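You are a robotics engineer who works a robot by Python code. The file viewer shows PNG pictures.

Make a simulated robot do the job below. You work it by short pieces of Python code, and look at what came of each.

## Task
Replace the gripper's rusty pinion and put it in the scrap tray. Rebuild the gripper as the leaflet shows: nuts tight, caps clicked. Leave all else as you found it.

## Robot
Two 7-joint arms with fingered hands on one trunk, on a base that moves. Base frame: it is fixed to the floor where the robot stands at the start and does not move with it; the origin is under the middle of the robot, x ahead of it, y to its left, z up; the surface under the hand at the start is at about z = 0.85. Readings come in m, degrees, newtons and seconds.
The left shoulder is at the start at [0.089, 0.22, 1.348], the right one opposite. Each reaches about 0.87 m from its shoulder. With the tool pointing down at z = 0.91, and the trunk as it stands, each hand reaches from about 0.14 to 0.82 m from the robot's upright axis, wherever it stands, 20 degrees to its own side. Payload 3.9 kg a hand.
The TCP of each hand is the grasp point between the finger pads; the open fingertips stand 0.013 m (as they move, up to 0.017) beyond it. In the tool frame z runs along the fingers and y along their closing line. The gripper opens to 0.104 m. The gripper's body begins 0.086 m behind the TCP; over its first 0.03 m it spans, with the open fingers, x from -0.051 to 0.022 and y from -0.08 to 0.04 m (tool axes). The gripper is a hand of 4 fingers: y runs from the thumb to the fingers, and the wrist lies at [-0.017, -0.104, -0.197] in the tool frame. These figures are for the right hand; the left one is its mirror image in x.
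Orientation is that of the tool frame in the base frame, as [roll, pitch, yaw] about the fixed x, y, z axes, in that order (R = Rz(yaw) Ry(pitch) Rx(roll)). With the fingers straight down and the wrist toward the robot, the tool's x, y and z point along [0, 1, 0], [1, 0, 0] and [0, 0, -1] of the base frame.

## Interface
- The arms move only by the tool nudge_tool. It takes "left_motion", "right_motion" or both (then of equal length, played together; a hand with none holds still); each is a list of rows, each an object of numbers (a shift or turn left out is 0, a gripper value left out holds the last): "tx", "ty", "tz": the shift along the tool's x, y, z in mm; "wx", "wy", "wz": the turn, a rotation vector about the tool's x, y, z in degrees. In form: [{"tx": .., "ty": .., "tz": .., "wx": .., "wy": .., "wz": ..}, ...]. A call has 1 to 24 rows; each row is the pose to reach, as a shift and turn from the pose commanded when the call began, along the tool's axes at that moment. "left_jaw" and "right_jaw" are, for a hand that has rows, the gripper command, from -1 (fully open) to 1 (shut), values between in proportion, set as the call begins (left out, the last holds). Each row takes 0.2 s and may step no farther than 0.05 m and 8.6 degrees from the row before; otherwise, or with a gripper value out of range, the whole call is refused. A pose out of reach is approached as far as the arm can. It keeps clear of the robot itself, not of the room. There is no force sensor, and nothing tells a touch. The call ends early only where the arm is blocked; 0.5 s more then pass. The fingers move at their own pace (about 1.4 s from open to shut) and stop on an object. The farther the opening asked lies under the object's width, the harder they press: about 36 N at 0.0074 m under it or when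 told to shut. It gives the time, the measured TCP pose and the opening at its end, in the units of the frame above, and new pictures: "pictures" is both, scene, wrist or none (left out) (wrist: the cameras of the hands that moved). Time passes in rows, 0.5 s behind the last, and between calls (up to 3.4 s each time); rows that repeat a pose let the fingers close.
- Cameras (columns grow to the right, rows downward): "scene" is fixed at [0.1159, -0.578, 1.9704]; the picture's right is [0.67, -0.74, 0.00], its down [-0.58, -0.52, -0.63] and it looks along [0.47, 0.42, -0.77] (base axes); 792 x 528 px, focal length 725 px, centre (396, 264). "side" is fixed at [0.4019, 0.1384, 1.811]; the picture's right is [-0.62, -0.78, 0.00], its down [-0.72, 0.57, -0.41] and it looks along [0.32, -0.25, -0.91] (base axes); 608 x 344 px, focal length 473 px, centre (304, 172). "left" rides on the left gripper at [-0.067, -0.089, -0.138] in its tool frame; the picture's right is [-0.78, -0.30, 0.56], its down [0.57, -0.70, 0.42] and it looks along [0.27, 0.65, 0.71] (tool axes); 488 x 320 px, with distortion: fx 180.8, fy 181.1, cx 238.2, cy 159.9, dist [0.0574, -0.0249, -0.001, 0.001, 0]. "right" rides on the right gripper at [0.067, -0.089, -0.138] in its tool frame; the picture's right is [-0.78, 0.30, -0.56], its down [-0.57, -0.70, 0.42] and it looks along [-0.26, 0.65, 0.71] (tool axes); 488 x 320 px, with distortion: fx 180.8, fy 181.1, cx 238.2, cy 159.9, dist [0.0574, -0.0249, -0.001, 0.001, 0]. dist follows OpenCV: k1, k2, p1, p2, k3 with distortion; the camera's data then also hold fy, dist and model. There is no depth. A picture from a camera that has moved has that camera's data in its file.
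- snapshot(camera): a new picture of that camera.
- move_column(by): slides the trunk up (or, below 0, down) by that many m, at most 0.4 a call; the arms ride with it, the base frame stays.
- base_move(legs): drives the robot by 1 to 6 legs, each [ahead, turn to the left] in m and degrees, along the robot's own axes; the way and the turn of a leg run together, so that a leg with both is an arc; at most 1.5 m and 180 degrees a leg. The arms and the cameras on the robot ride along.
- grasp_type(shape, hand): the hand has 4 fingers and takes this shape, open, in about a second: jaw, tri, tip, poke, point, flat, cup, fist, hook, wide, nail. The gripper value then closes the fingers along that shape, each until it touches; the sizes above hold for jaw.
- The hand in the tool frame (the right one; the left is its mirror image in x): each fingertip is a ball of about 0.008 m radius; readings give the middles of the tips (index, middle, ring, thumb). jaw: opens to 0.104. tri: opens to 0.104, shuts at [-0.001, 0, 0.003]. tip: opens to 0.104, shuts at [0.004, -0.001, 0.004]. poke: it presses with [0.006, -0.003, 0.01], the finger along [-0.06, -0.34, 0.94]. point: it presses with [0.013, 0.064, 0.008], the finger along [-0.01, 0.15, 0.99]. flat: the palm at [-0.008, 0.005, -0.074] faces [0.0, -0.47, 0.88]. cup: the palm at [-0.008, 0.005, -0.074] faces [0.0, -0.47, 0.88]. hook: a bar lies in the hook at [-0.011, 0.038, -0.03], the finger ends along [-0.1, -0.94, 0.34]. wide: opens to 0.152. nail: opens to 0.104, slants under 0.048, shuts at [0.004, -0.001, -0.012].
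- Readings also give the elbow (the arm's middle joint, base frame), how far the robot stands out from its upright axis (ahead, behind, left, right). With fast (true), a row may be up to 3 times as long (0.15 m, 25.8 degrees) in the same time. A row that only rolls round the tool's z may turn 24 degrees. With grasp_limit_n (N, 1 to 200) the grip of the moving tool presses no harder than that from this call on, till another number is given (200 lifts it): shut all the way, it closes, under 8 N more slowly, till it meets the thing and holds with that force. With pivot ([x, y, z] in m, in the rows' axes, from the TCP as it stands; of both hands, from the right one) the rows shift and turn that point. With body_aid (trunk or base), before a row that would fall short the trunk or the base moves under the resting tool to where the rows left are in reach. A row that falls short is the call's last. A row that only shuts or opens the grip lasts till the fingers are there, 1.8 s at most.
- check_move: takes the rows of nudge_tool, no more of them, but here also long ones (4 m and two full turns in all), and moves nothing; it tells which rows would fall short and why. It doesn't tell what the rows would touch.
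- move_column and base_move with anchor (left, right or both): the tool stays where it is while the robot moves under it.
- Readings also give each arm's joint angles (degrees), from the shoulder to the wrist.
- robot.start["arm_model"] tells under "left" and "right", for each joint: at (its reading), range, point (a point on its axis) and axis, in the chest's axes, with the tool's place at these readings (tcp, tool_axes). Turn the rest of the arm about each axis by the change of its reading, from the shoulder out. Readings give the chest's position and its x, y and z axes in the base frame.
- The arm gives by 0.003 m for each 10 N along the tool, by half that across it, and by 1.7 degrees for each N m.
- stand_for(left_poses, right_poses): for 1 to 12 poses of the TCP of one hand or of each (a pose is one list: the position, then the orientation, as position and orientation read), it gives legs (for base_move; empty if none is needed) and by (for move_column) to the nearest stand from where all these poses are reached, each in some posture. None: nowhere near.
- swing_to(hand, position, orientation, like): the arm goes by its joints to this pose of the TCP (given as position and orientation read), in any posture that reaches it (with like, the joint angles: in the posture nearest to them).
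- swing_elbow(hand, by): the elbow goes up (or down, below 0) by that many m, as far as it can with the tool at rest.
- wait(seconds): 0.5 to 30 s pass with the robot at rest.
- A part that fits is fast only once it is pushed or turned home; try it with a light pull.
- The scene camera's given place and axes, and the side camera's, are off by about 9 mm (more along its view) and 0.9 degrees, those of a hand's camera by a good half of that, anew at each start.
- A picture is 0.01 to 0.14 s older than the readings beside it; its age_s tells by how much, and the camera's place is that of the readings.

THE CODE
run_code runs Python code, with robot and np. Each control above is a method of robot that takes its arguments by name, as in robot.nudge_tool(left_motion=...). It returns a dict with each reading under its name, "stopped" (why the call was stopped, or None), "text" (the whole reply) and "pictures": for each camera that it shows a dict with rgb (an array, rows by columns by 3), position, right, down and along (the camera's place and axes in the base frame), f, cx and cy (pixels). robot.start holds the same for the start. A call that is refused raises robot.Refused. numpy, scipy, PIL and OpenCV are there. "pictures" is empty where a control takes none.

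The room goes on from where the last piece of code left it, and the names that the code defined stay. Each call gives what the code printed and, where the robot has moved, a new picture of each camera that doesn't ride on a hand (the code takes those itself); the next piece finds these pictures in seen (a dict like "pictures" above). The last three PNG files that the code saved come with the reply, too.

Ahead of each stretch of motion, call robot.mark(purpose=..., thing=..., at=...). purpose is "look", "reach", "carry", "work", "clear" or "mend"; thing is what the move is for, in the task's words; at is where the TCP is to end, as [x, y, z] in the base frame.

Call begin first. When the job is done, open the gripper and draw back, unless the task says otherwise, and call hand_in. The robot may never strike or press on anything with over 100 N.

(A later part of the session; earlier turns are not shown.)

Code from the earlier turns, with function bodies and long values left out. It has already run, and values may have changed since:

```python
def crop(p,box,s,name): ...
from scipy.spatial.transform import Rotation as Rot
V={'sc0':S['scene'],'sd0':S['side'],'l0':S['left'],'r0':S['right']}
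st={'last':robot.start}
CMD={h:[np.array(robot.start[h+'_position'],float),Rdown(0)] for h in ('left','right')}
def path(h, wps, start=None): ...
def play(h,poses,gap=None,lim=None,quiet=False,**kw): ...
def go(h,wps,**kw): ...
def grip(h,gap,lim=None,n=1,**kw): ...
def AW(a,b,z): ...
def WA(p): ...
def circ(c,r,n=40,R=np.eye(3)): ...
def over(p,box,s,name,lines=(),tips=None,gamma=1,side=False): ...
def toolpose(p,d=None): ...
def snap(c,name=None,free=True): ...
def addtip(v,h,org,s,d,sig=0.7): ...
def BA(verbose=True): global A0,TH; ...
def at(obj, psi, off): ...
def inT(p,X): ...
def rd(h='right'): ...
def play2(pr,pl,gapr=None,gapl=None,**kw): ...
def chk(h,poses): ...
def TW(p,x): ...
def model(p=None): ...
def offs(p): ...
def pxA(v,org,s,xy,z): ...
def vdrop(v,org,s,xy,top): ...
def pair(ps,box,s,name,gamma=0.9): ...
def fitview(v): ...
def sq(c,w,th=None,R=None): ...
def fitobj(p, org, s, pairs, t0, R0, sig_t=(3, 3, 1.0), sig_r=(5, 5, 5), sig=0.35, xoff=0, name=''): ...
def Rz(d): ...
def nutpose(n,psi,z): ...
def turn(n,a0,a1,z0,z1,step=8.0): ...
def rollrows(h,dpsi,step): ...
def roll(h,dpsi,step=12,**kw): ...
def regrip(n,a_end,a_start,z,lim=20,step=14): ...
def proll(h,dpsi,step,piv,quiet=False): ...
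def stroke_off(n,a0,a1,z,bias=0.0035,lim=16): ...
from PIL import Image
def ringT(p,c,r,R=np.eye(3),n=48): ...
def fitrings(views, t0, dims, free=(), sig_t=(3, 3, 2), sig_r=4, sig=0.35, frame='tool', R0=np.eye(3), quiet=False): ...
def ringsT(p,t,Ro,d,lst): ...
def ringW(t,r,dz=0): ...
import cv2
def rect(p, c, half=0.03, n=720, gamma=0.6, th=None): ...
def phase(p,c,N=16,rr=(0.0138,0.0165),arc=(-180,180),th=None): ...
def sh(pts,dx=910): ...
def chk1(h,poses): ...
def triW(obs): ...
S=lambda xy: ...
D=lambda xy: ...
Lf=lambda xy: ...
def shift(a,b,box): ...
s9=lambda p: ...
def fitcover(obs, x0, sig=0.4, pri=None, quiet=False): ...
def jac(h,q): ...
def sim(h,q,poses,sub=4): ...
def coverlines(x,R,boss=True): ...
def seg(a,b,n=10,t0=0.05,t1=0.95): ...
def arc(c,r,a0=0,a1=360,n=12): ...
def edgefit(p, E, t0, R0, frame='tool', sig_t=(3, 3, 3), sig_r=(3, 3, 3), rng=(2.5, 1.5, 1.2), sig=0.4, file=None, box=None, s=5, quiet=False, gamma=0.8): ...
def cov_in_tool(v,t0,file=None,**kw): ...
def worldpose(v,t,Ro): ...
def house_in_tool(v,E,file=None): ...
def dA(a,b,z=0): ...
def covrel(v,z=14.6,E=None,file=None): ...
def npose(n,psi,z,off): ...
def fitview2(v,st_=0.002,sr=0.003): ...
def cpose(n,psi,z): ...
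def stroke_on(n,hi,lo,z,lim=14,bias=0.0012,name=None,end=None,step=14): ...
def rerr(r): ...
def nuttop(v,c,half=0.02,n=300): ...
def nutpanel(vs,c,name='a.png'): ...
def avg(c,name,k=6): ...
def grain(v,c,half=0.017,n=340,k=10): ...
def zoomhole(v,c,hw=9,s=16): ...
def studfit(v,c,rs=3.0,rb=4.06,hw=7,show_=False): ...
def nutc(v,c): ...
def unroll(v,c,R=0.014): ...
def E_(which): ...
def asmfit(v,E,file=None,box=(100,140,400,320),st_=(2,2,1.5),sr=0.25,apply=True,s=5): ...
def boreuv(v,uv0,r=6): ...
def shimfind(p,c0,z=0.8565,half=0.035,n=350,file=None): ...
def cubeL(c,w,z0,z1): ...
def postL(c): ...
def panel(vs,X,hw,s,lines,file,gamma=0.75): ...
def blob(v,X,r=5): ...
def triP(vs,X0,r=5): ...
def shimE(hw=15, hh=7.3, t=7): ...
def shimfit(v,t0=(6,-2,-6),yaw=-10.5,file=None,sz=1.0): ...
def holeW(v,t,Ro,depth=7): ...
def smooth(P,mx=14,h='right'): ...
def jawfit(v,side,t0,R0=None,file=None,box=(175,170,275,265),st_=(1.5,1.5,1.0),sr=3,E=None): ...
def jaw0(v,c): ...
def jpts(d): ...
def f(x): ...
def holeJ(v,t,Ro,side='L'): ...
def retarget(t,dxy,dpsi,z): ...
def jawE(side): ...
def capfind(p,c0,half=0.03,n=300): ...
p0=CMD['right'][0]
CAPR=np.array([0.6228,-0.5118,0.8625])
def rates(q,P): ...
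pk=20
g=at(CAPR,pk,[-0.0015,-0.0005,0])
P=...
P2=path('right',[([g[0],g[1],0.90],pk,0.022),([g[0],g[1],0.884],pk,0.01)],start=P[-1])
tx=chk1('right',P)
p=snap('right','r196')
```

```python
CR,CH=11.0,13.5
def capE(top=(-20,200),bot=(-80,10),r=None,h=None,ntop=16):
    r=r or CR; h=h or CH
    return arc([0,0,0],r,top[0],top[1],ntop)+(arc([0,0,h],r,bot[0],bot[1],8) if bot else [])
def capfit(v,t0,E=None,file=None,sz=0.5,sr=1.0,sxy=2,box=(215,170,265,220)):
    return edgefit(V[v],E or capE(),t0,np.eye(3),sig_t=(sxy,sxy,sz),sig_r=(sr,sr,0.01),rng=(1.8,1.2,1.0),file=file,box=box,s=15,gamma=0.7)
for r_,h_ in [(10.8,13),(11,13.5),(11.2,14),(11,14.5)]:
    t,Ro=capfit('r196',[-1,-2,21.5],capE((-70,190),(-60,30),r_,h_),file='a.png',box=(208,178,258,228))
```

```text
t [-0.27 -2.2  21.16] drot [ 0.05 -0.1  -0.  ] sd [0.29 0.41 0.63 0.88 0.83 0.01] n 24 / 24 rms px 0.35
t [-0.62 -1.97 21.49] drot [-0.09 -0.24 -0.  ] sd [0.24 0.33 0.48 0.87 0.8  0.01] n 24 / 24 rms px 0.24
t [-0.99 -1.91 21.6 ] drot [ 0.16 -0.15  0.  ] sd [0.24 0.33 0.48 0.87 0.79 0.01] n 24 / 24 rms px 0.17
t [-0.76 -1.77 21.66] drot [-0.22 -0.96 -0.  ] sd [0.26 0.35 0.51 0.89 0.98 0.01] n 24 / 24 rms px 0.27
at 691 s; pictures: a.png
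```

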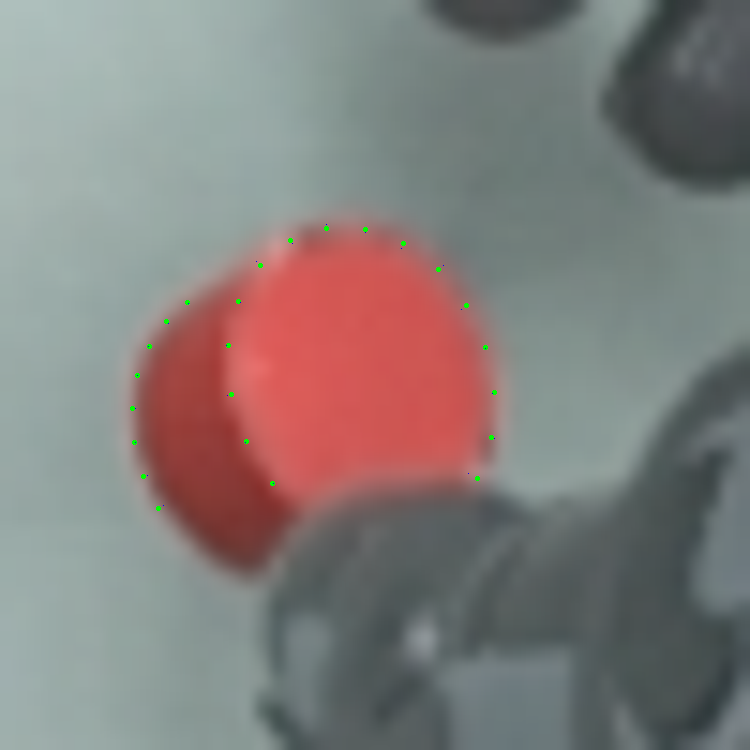

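```python
CR,CH=11.2,14.0
g=CMD['right'][0]+CMD['right'][1]@np.array([0.0006,-0.0022,0]); g[2]=0.8637
robot.mark(purpose='reach',thing='right cap',at=g.tolist())
go('right',[([g[0],g[1],0.870],pk,0.007),(g,pk,0.0035)],quiet=True)
snap('right','r197')
grip('right',0,lim=12,n=4)
p=snap('right','r198'); t1,_=capfit('r197',[-1.3,0,0.3],capE((-70,200),(-70,30))); t,Ro=capfit('r198',t1,capE((-50,200),(-40,30)),file='a.png')
pair([V['r197'],p],(205,155,285,235),8,'b.png',0.8)
```

```text
t 694.9 right pos [ 0.6209 -0.5095  0.8638] psi 20.0 | err mm [0.4 0.9 0.1] deg [-0.2 -0.2  0. ] gap 0.0148 stopped None
   tips [[7.9, 14.6, 4.9], [-11.2, 13.1, 4.3], [-30.2, -5.8, -62.7], [0.2, -15.1, 2.2]] q [52.7, 62.1, -82.9, 45.4, 140.7, -31.1, -56.7]
t [-1.16 -0.05  0.78] drot [ 0.36 -0.07  0.  ] sd [0.35 0.51 0.73 0.9  0.81 0.01] n 22 / 24 rms px 0.34
t [-0.76  0.92  1.16] drot [ 0.33 -0.49 -0.  ] sd [0.32 0.48 0.63 0.94 0.84 0.01] n 24 / 24 rms px 0.29
at 695 s; pictures: scene, side, a.png, b.png
```

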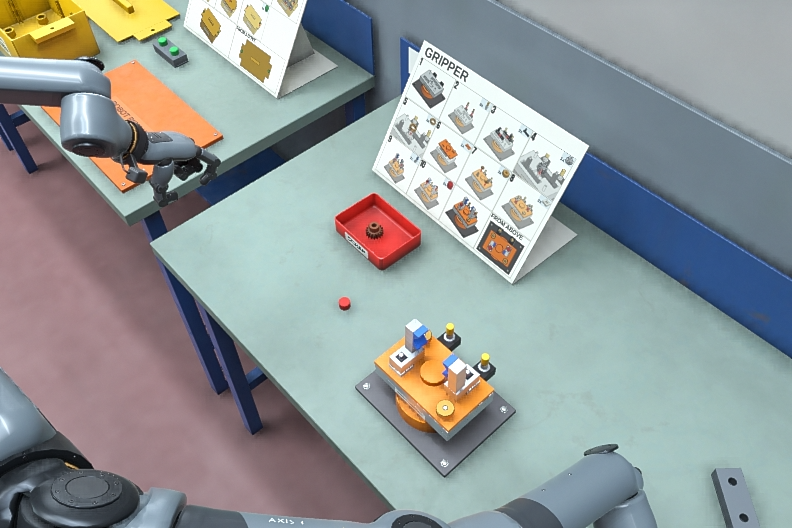

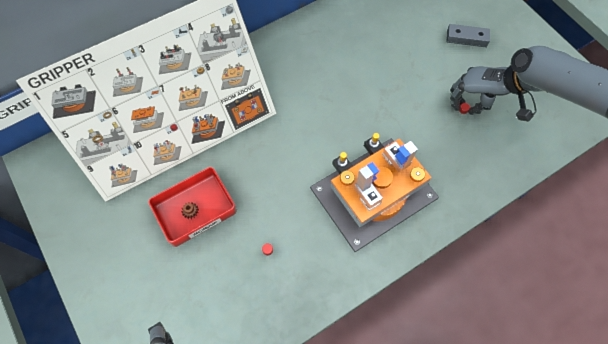

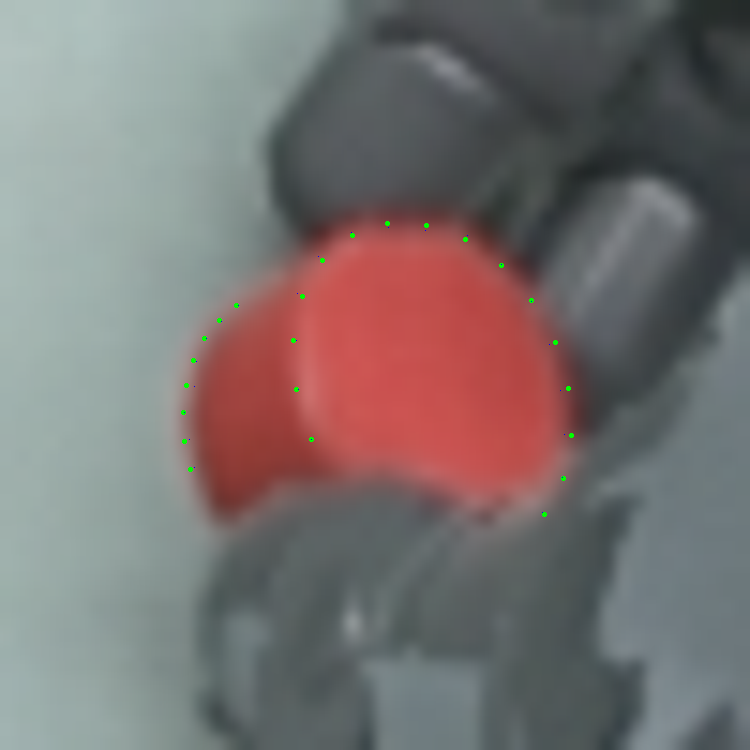

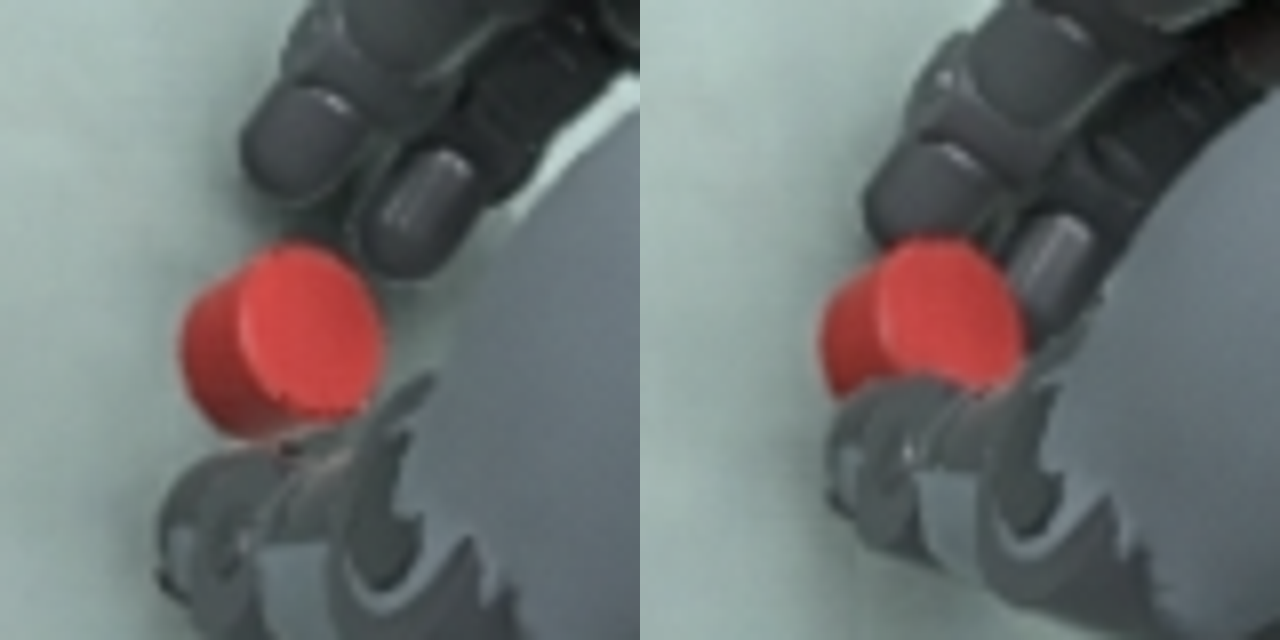

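```python
g=CMD['right'][0]
P=path('right',[([g[0],g[1],0.88],pk,0.008),([g[0]+0.003,g[1]+0.015,0.96],32,0.02),([0.637,-0.40,1.03],55,0.022),([0.645,-0.29,1.035],76,0.022),([0.634,-0.262,1.025],76,0.012),([0.622,-0.2565,1.012],76,0.007)])
Q,s_=rates(st['last']['right_joint angles'],P); print(s_); tx=chk1('right',P[:24]); print(tx); assert tx.startswith('every')
robot.mark(purpose='carry',thing='right cap',at=[0.6155,-0.256,0.985])
play('right',P); p=snap('right','r199'); crop(p,(110,90,350,300),4.5,'a.png'); pair([V['r198'],p,V['r5']],(205,165,275,235),7,'b.png',0.65)
```

```text
n 26 end [73, 66, -84, 78, 131, -53, -67] min|q6| 29 max [1, 2, 1, 3, 1, 2, 1] sum 160
every row is in reach
t 700.9 right pos [ 0.6226 -0.2568  1.0123] psi 75.9 | err mm [ 0.6 -0.3  0.3] deg [ 0.   0.1 -0.1] gap 0.0162 stopped None
   tips [[8.0, 14.6, 2.6], [-11.3, 11.7, 2.8], [-29.7, -4.0, -65.5], [0.2, -15.1, 2.2]] q [70.6, 66.1, -80.9, 78.2, 129.2, -53.8, -66.1]
at 701 s; pictures: scene, side, a.png, b.png
```

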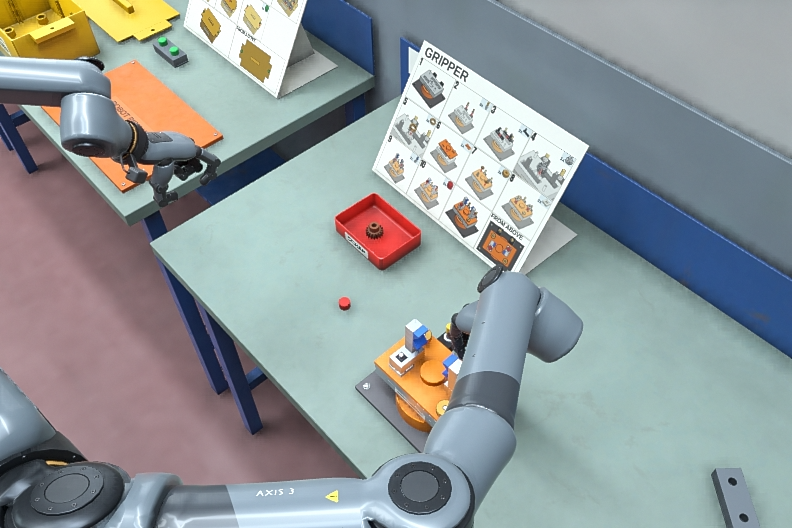

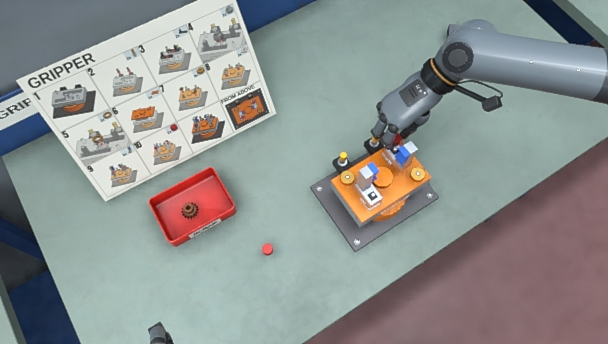

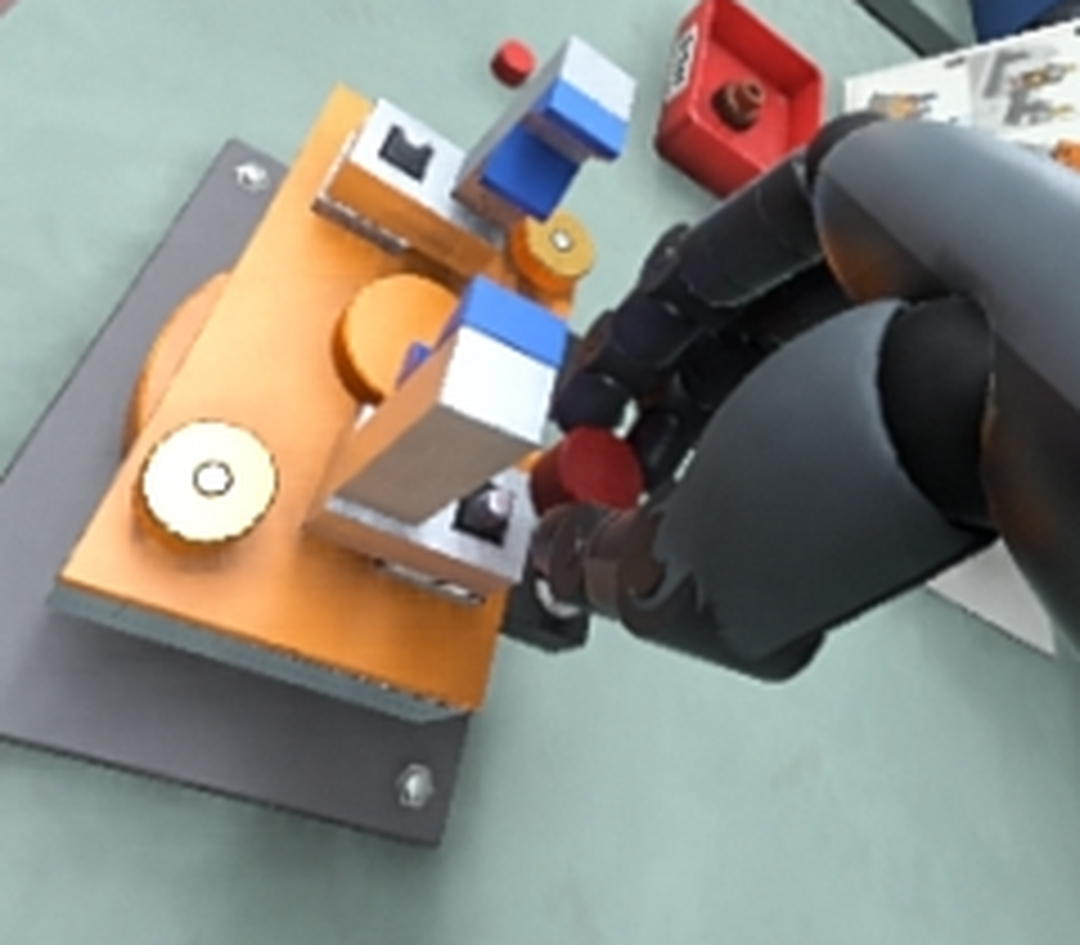

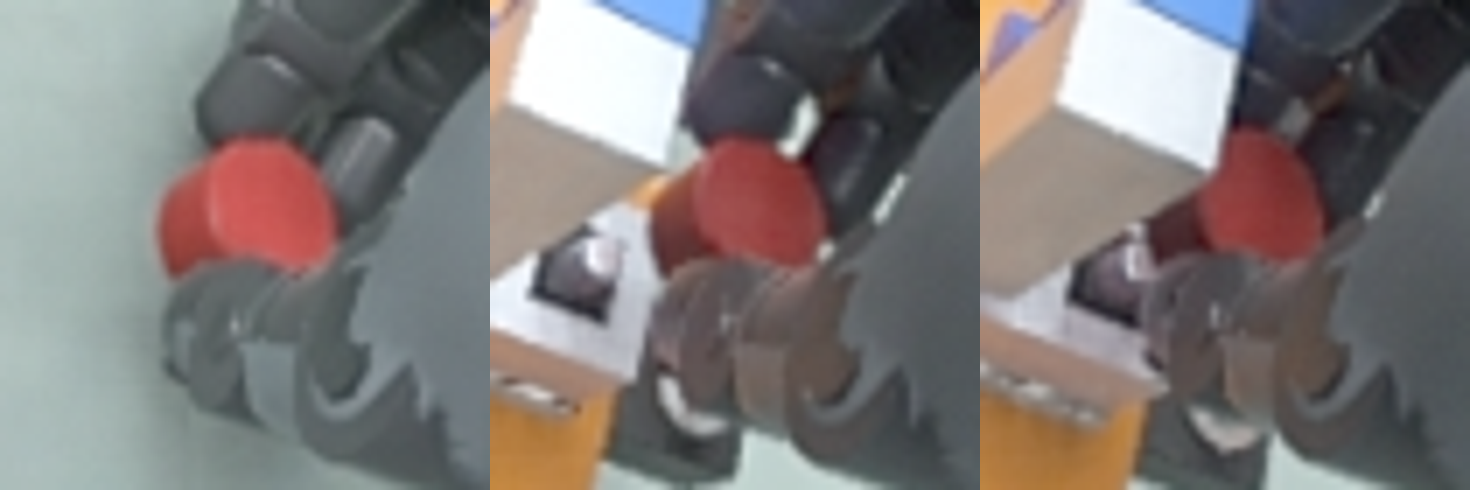

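```python
E199=E_([('cR',0.03,0.95,12),('cN',0.03,0.42,8),('cN',0.62,0.97,6),('cL',0.03,0.12,3),('cF',0.03,0.12,3),('bR',0.15,0.9,0)][:5])+arc([0,0,9.8],21,90,200,6)
asmfit('r199',E199,'c.png',box=(100,80,300,280),s=4,st_=(1.5,1.5,0.7))
t,Ro=capfit('r199',[-1,0.7,0.7],capE((-50,200),(-40,30)),file='a.png',sr=3,sz=0.5)
t,Ro=capfit('r199',t,capE((-50,200),(-40,30)),sr=3,sz=0.3)
def capW(v,t,Ro):
    P_,R_=toolpose(V[v]); c=P_+R_@(t+Ro@np.array([0,0,CH]))/1000; ax=-(R_@Ro)[:,2]
    print('cap bottom',np.round(c,4),'A',np.round(np.array(WA(c))*1000,1),'axis',np.round(ax,3),'top z %.4f'%(P_+R_@t/1000)[2]); return c
c=capW('r199',t,Ro)
panel(['r199','r5'],AW(0.0275,-0.047,0.975),13,20,[circ(AW(0.0273,-0.0465,0.9778),0.003),circ(AW(0.0273,-0.0465,0.9705),0.0038)]+cubeL((27.3,-46.5),14.65,0.969,0.969)[:1],'b.png',gamma=0.6)
```

```text
t [40.59 42.47 70.67] drot [-0.04  0.06  0.13] sd [0.14 0.19 0.45 0.21 0.24 0.12] n 37 / 38 rms px 0.35
r199 d [ 0.2 -0.4 -0.5] [-0.05 -0.05  0.13]
t [-0.35  1.09  0.89] drot [ 2.88 -3.83  0.  ] sd [0.32 0.44 0.52 1.92 1.26 0.01] n 21 / 24 rms px 0.27
t [-0.35  1.13  0.96] drot [ 3.23 -4.01  0.  ] sd [0.25 0.34 0.3  1.89 1.24 0.01] n 21 / 24 rms px 0.28
cap bottom [ 0.6239 -0.257   0.997 ] A [ 35.6 -47.5 997. ] axis [-0.053  0.073  0.996] top z 1.0109
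r199 [207, 189]; r5 [214, 192];
at 701 s; pictures: c.png, a.png, b.png
```

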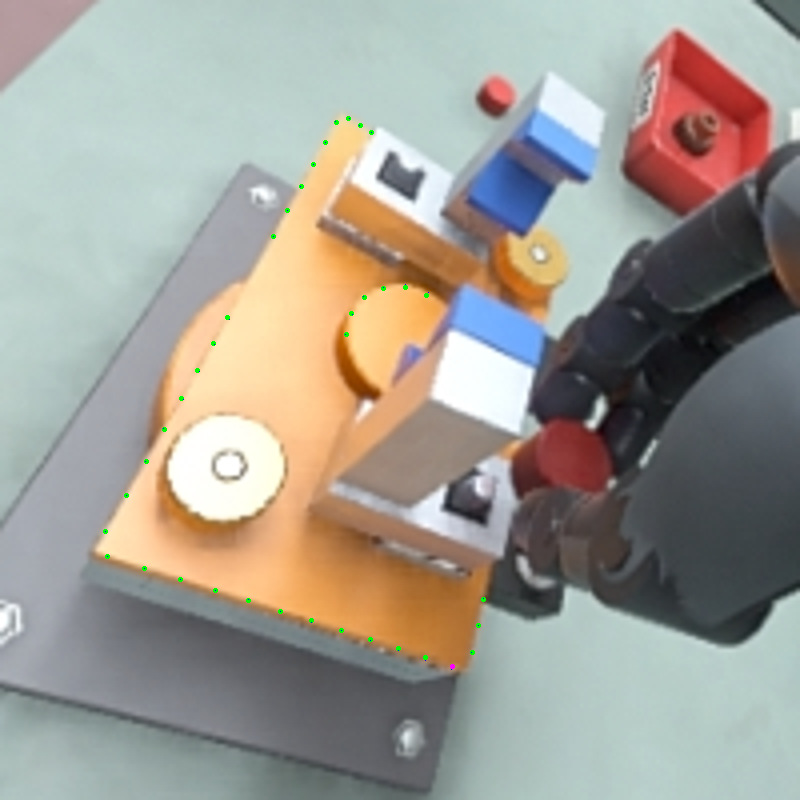

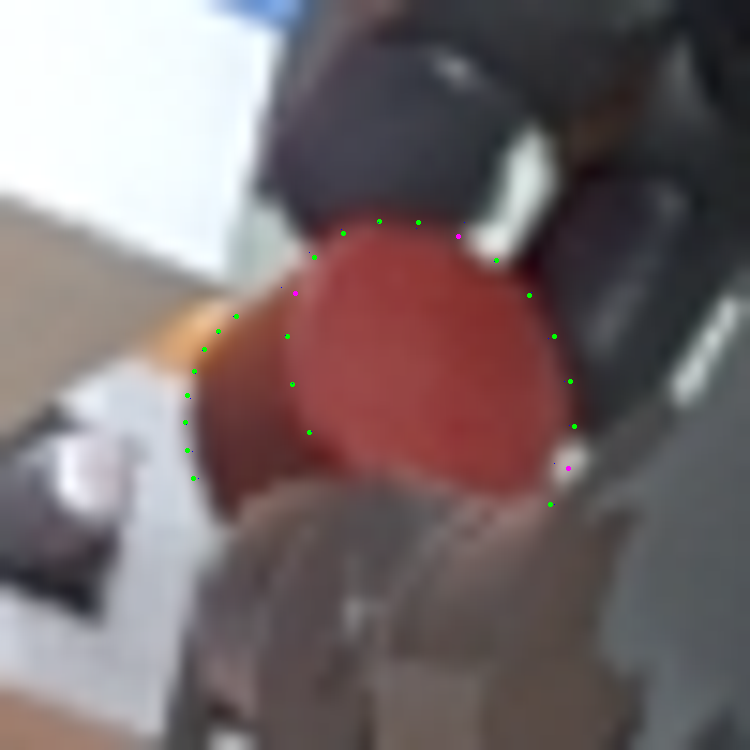

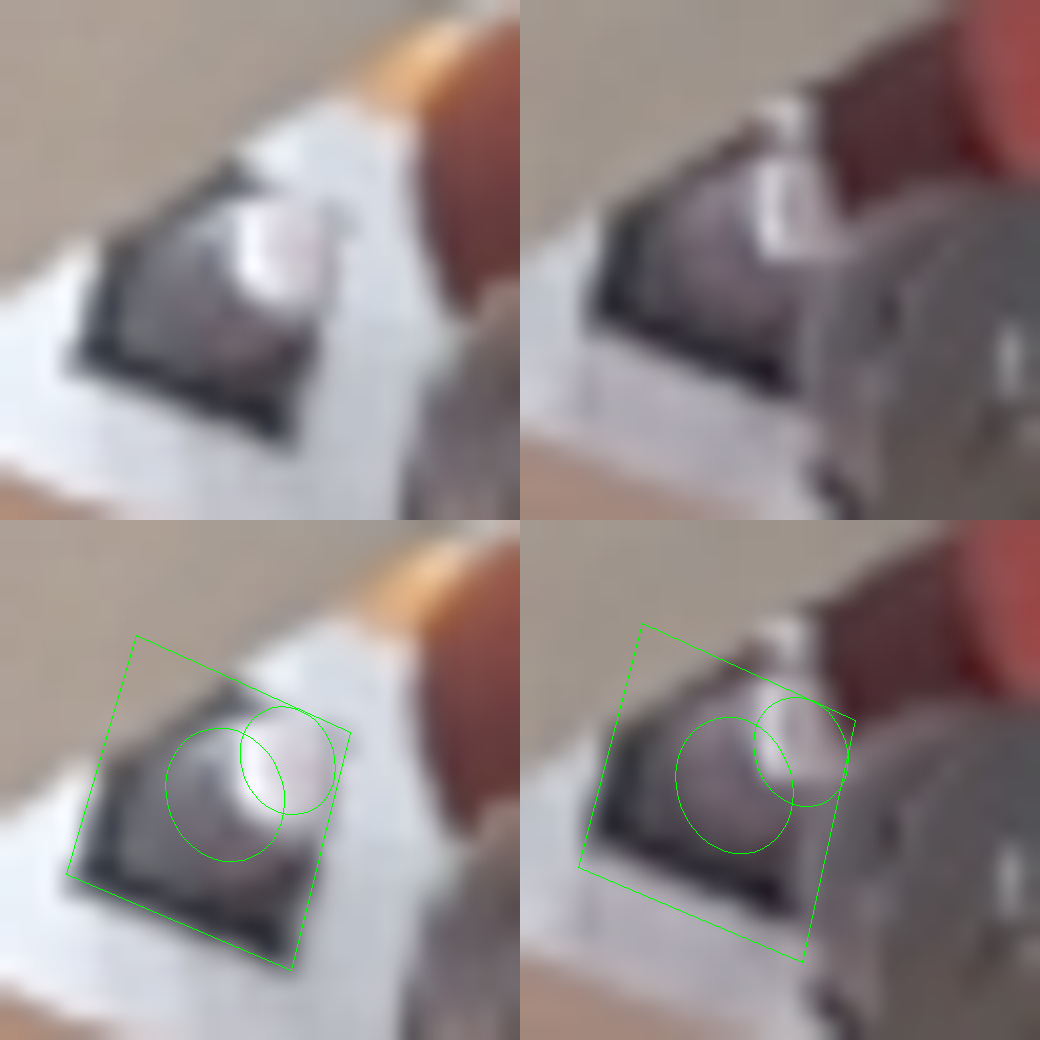

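```python
def redmap(v,box=(220,175,260,215),s=18):
    g=V[v]['rgb'].astype(np.float32)[box[1]:box[3],box[0]:box[2]]; g=cv2.resize(g,None,fx=s,fy=s,interpolation=cv2.INTER_CUBIC); return g
def contour(v,thr=0.22):
    g=redmap(v); a=(g[...,0]-g[...,1])/(g[...,0]+g[...,1]+1); cs,_=cv2.findContours((a>thr).astype(np.uint8),cv2.RETR_EXTERNAL,cv2.CHAIN_APPROX_NONE); return max(cs,key=cv2.contourArea)
def gam(v,k): g=redmap(v); Y=g[...,0]; return np.repeat((255*(Y/np.percentile(Y[250:450,300:500],60)*k).clip(0,1))[...,None],3,2).astype(np.uint8).copy()
ims=[]
for v in ('r198','r199'):
    im=gam(v,0.7); cv2.drawContours(im,[contour('r198')],-1,(0,255,0),1); cv2.drawContours(im,[contour('r199')],-1,(255,0,255),1); ims.append(im)
Image.fromarray(np.hstack(ims)).save('a.png')
sd=snap('side','sd199'); crop(sd,(370,115,430,175),14,'b.png')
```

```text
at 701 s; pictures: a.png, b.png
```

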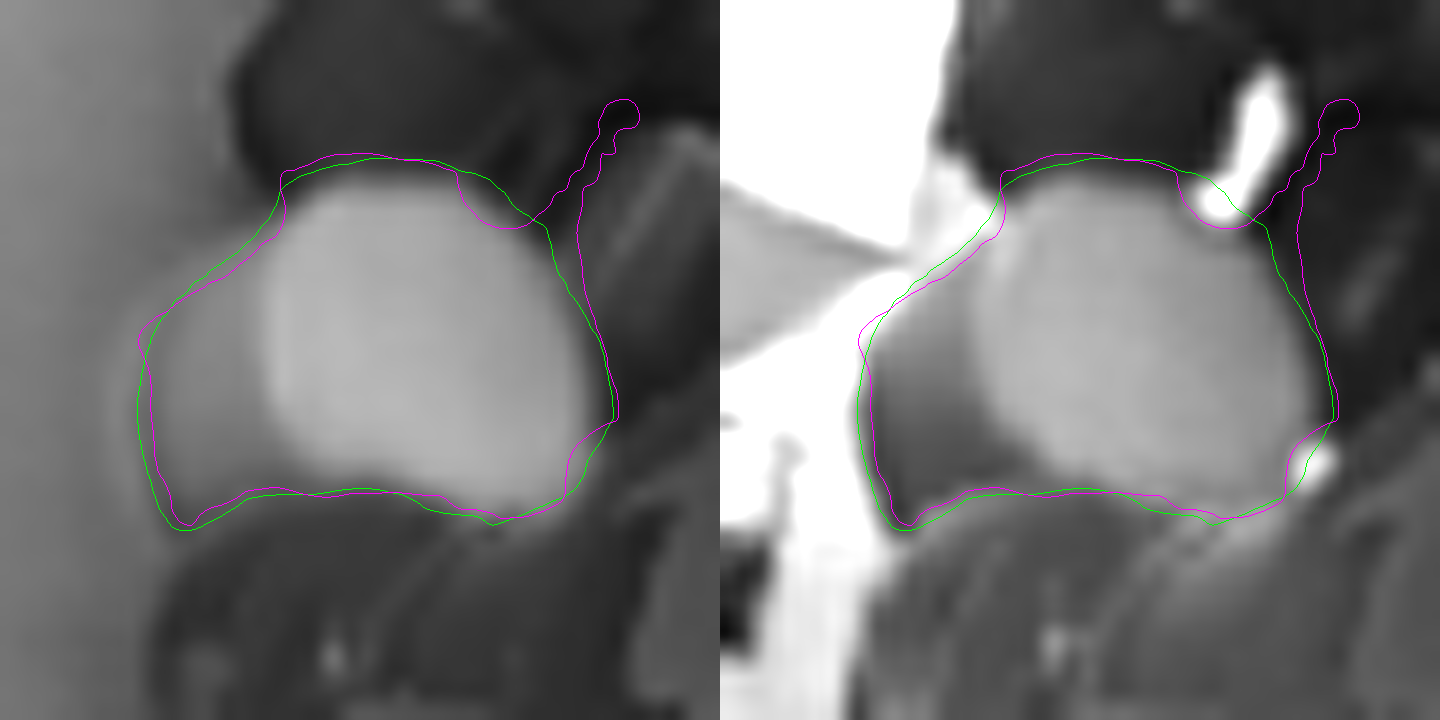

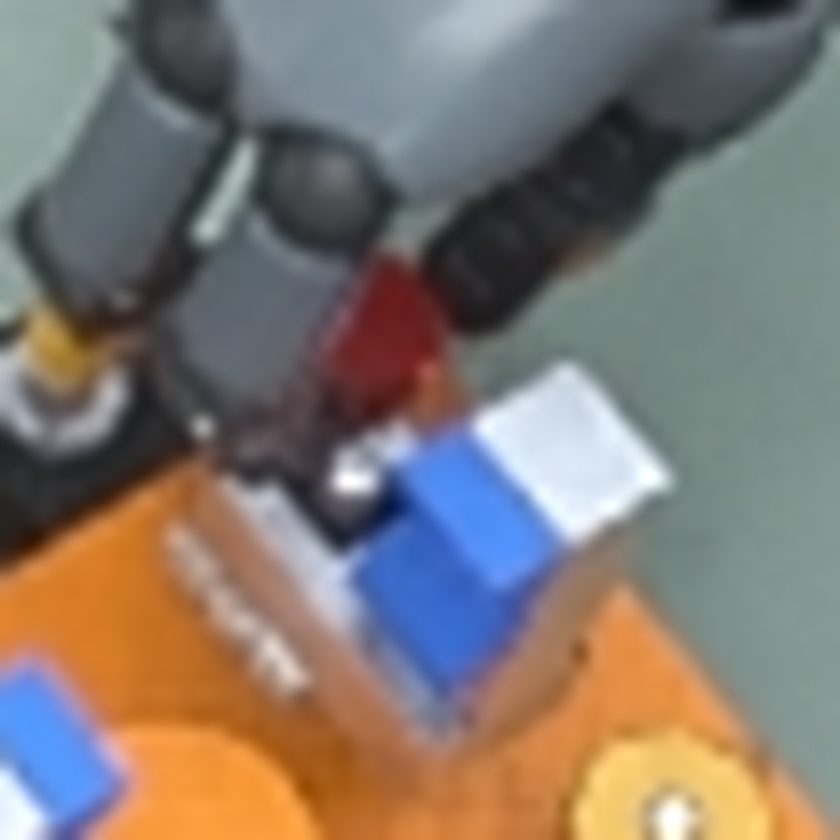

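```python
tb_=np.array([-1.2,0.5,14.8])/1000
p0,R0=CMD['right']; cb=p0+R0@tb_+dA(-8.3,0.5)
Rl=Rot.from_rotvec([0.022,0.035,0]).as_matrix()@R0   # top leans to +x, -y
print('hand axis',np.round(-Rl[:,2],3))
def cpos(zb,cb,R): c_=cb.copy(); c_[2]=zb; return c_-R@tb_
P=path('right',[(cpos(0.9885,cb,Rl),Rl,0.004),(cpos(0.9815,cb,Rl),Rl,0.0025)])
r=play('right',P); p=snap('right','r200'); asmfit('r200',E199,st_=(1.5,1.5,0.7))
P_,R_=toolpose(p); c=P_+R_@tb_; print('cap bottom A',np.round(np.array(WA(c))*1000,1))
over(p,(210,170,270,225),13,'a.png',[circ(AW(0.0272,-0.0469,0.9778),0.003),circ(c,0.0112),circ(c+[0,0,0.014],0.0112)],side=True,gamma=0.6)
```

```text
hand axis [ 0.035 -0.022  0.999]
t 702.4 right pos [ 0.6164 -0.256   0.9972] psi 75.9 | err mm [ 2.1 -0.5  0.9] deg [ 0.1 -0.1 -0.1] gap 0.0159 stopped None
   tips [[8.0, 14.6, 2.6], [-11.3, 11.7, 2.8], [-29.7, -4.0, -65.5], [0.2, -15.1, 2.2]] q [68.5, 64.8, -79.9, 76.1, 130.6, -55.0, -67.5]
t [31.27 42.21 57.02] drot [-0.04  0.13  0.14] sd [0.14 0.2  0.46 0.21 0.26 0.12] n 36 / 38 rms px 0.39
r200 d [-0.2  0.3 -1. ] [-0.06 -0.13  0.14]
cap bottom A [ 27.7 -46.7 981.6]
at 702 s; pictures: scene, side, a.png
```

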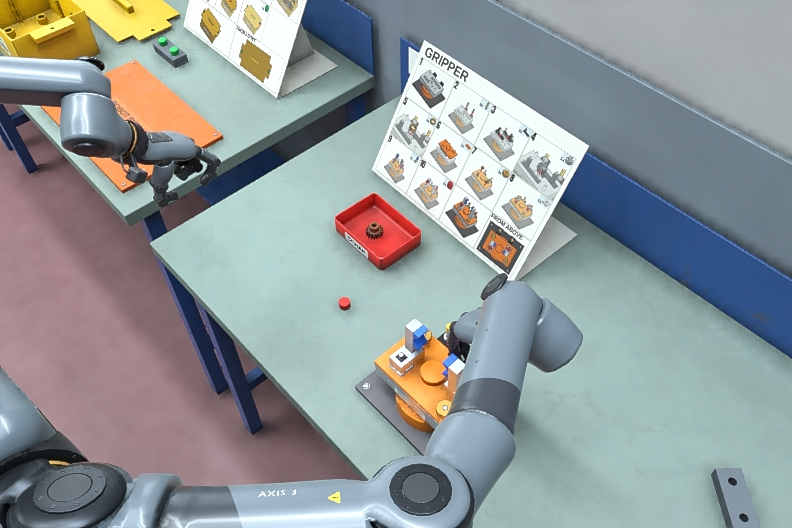

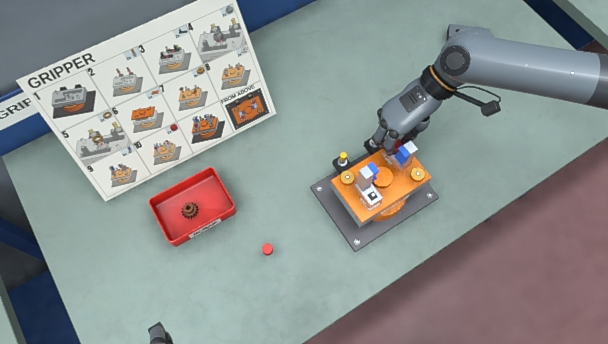

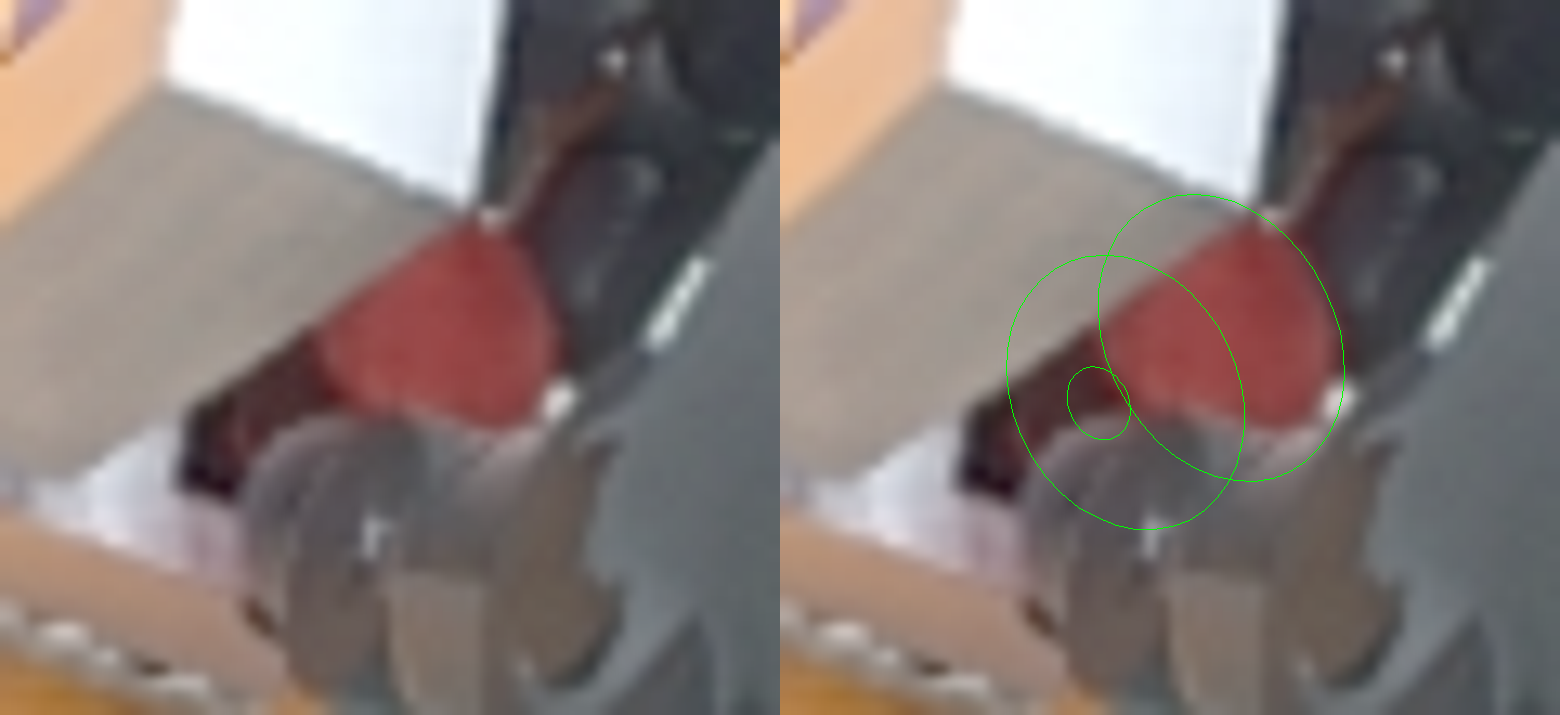

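```python
cb=cb+dA(-0.4,-0.2)
def capstate(name,E):
    p=snap('right',name); asmfit(name,E,st_=(1.5,1.5,1.5)); P_,R_=toolpose(p); c=P_+R_@tb_; print('   cap bottom A (if not slid)',np.round(np.array(WA(c))*1000,1)); return p
r=go('right',[(cpos(0.974,cb,Rl),Rl,0.0015)])
p=capstate('r201',E199); pair([V['r200'],p],(210,170,270,225),13,'a.png',0.6)
```

```text
t 704.0 right pos [ 0.6143 -0.2562  0.9908] psi 75.9 | err mm [ 0.4 -0.6  2. ] deg [ 0.  -0.1 -0.1] gap 0.0148 stopped None
   tips [[8.0, 14.6, 2.6], [-12.0, 12.0, 4.4], [-29.7, -4.0, -65.5], [0.2, -15.1, 2.2]] q [68.5, 64.0, -81.0, 75.3, 131.3, -54.1, -68.5]
t [30.94 42.01 49.58] drot [0.03 0.1  0.05] sd [0.14 0.21 0.47 0.21 0.24 0.12] n 35 / 38 rms px 0.37
r201 d [ 0.5  0.2 -0.8] [ 0.01 -0.1   0.05]
   cap bottom A (if not slid) [ 27.2 -46.3 974.1]
at 704 s; pictures: scene, side, a.png
```

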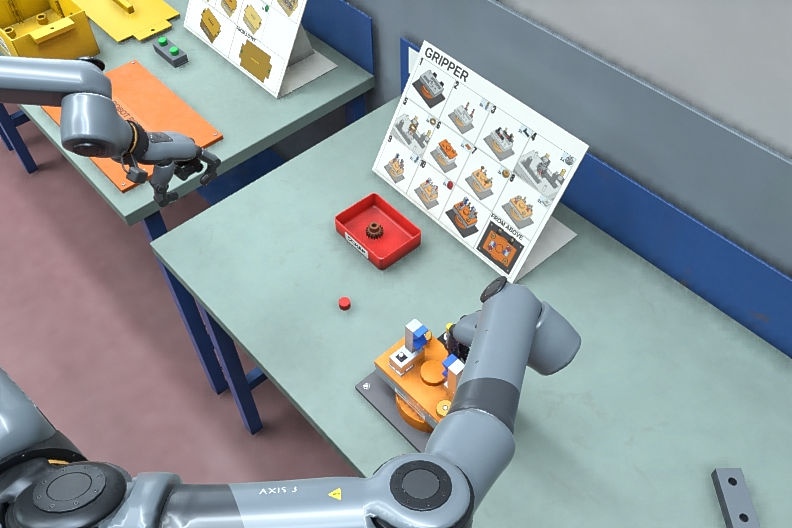

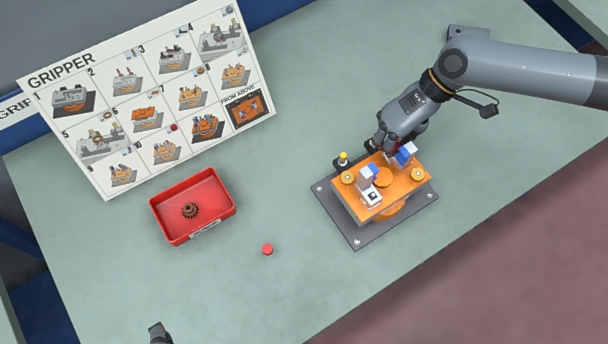

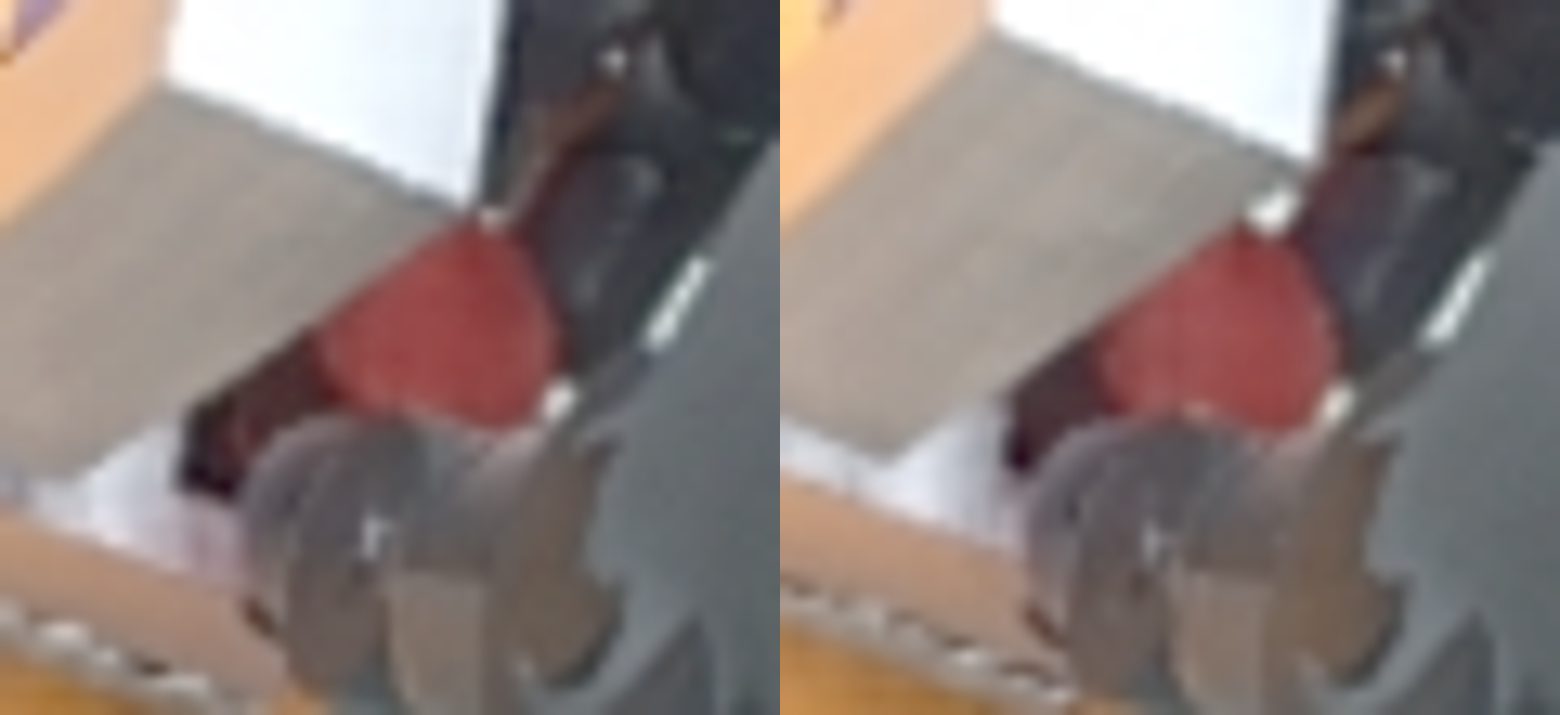

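```python
robot.mark(purpose='work',thing='right cap',at=[0.614,-0.2556,0.984])
r=play('right',[tuple(CMD['right'])]+path('right',[(cpos(0.966,cb,Rl),Rl,0.0016)]),gap=0,lim=25)
p=capstate('r202',E199); pair([V['r201'],p,V['r4']],(215,170,270,225),9,'a.png',0.6)
```

```text
t 705.4 right pos [ 0.6157 -0.2556  0.9859] psi 75.8 | err mm [1.8 0.  5.1] deg [ 0.2 -0.4 -0.2] gap 0.0116 stopped None
   tips [[8.6, 14.8, 2.5], [-12.0, 12.0, 4.4], [-29.7, -4.0, -65.5], [0.1, -14.3, 3.0]] q [67.8, 63.6, -80.6, 74.6, 131.2, -53.9, -69.1]
t [32.24 42.31 46.14] drot [ 0.04  0.01 -0.02] sd [0.14 0.21 0.46 0.21 0.22 0.13] n 33 / 38 rms px 0.35
r202 d [0.9 0.  0.4] [ 0.04 -0.02 -0.02]
   cap bottom A (if not slid) [ 28.  -46.8 970.7]
at 705 s; pictures: scene, side, a.png
```

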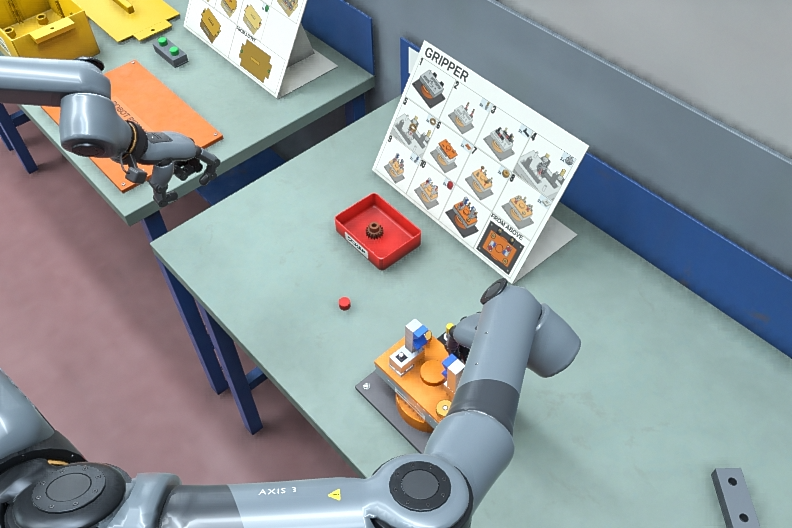

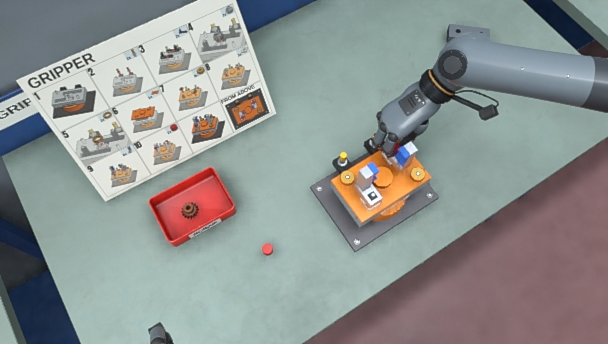

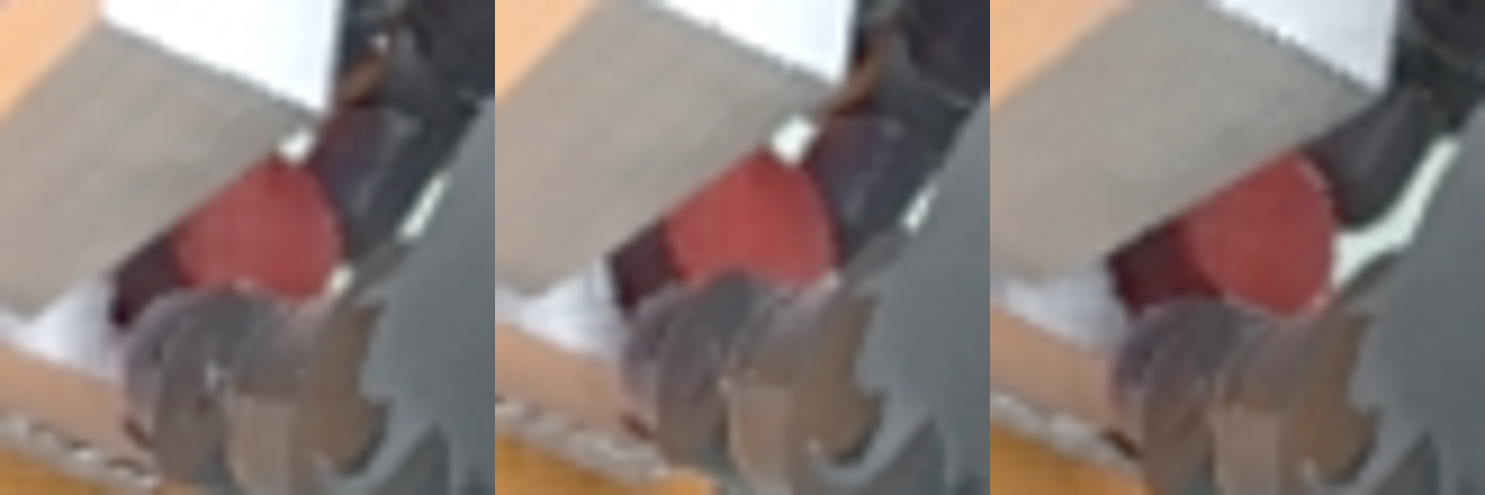

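```python
r=go('right',[(cpos(0.962,cb,Rl),Rl,0.0014)])
p=capstate('r203',E199)
r=go('right',[(cpos(0.970,cb,Rl),Rl,0.003),(cpos(0.9725,cb,Rl),Rl,0.001)])
p=capstate('r204',E199); pair([V['r202'],V['r203'],p],(215,170,270,225),9,'a.png',0.6)
```

```text
t 706.4 right pos [ 0.6149 -0.2568  0.9841] psi 75.7 | err mm [ 1.  -1.2  7.3] deg [ 0.2 -0.6 -0.3] gap 0.0115 stopped None
   tips [[8.6, 14.8, 2.5], [-12.0, 12.0, 4.4], [-29.7, -4.0, -65.5], [0.1, -14.3, 3.0]] q [67.6, 63.3, -80.4, 74.3, 131.1, -53.8, -69.3]
t [32.54 42.11 45.26] drot [-0.    0.02  0.09] sd [0.13 0.21 0.47 0.2  0.22 0.12] n 34 / 38 rms px 0.31
r203 d [1.  0.3 1.2] [-0.   -0.02  0.09]
   cap bottom A (if not slid) [ 28.2 -46.7 969.8]
t 707.7 right pos [ 0.6144 -0.2568  0.9861] psi 75.9 | err mm [ 0.5 -1.2 -1.2] deg [ 0.1 -0.1 -0.1] gap 0.0116 stopped None
   tips [[8.6, 14.8, 2.5], [-12.0, 12.0, 4.4], [-29.7, -4.0, -65.5], [0.1, -14.3, 3.0]] q [67.8, 63.8, -80.4, 75.1, 130.8, -54.1, -68.6]
t [31.12 42.24 46.69] drot [0.02 0.07 0.07] sd [0.13 0.2  0.44 0.2  0.23 0.12] n 34 / 38 rms px 0.34
r204 d [ 0.3  0.2 -0.8] [ 0.01 -0.07  0.07]
   cap bottom A (if not slid) [ 27.2 -46.5 971.2]
at 708 s; pictures: scene, side, a.png
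```

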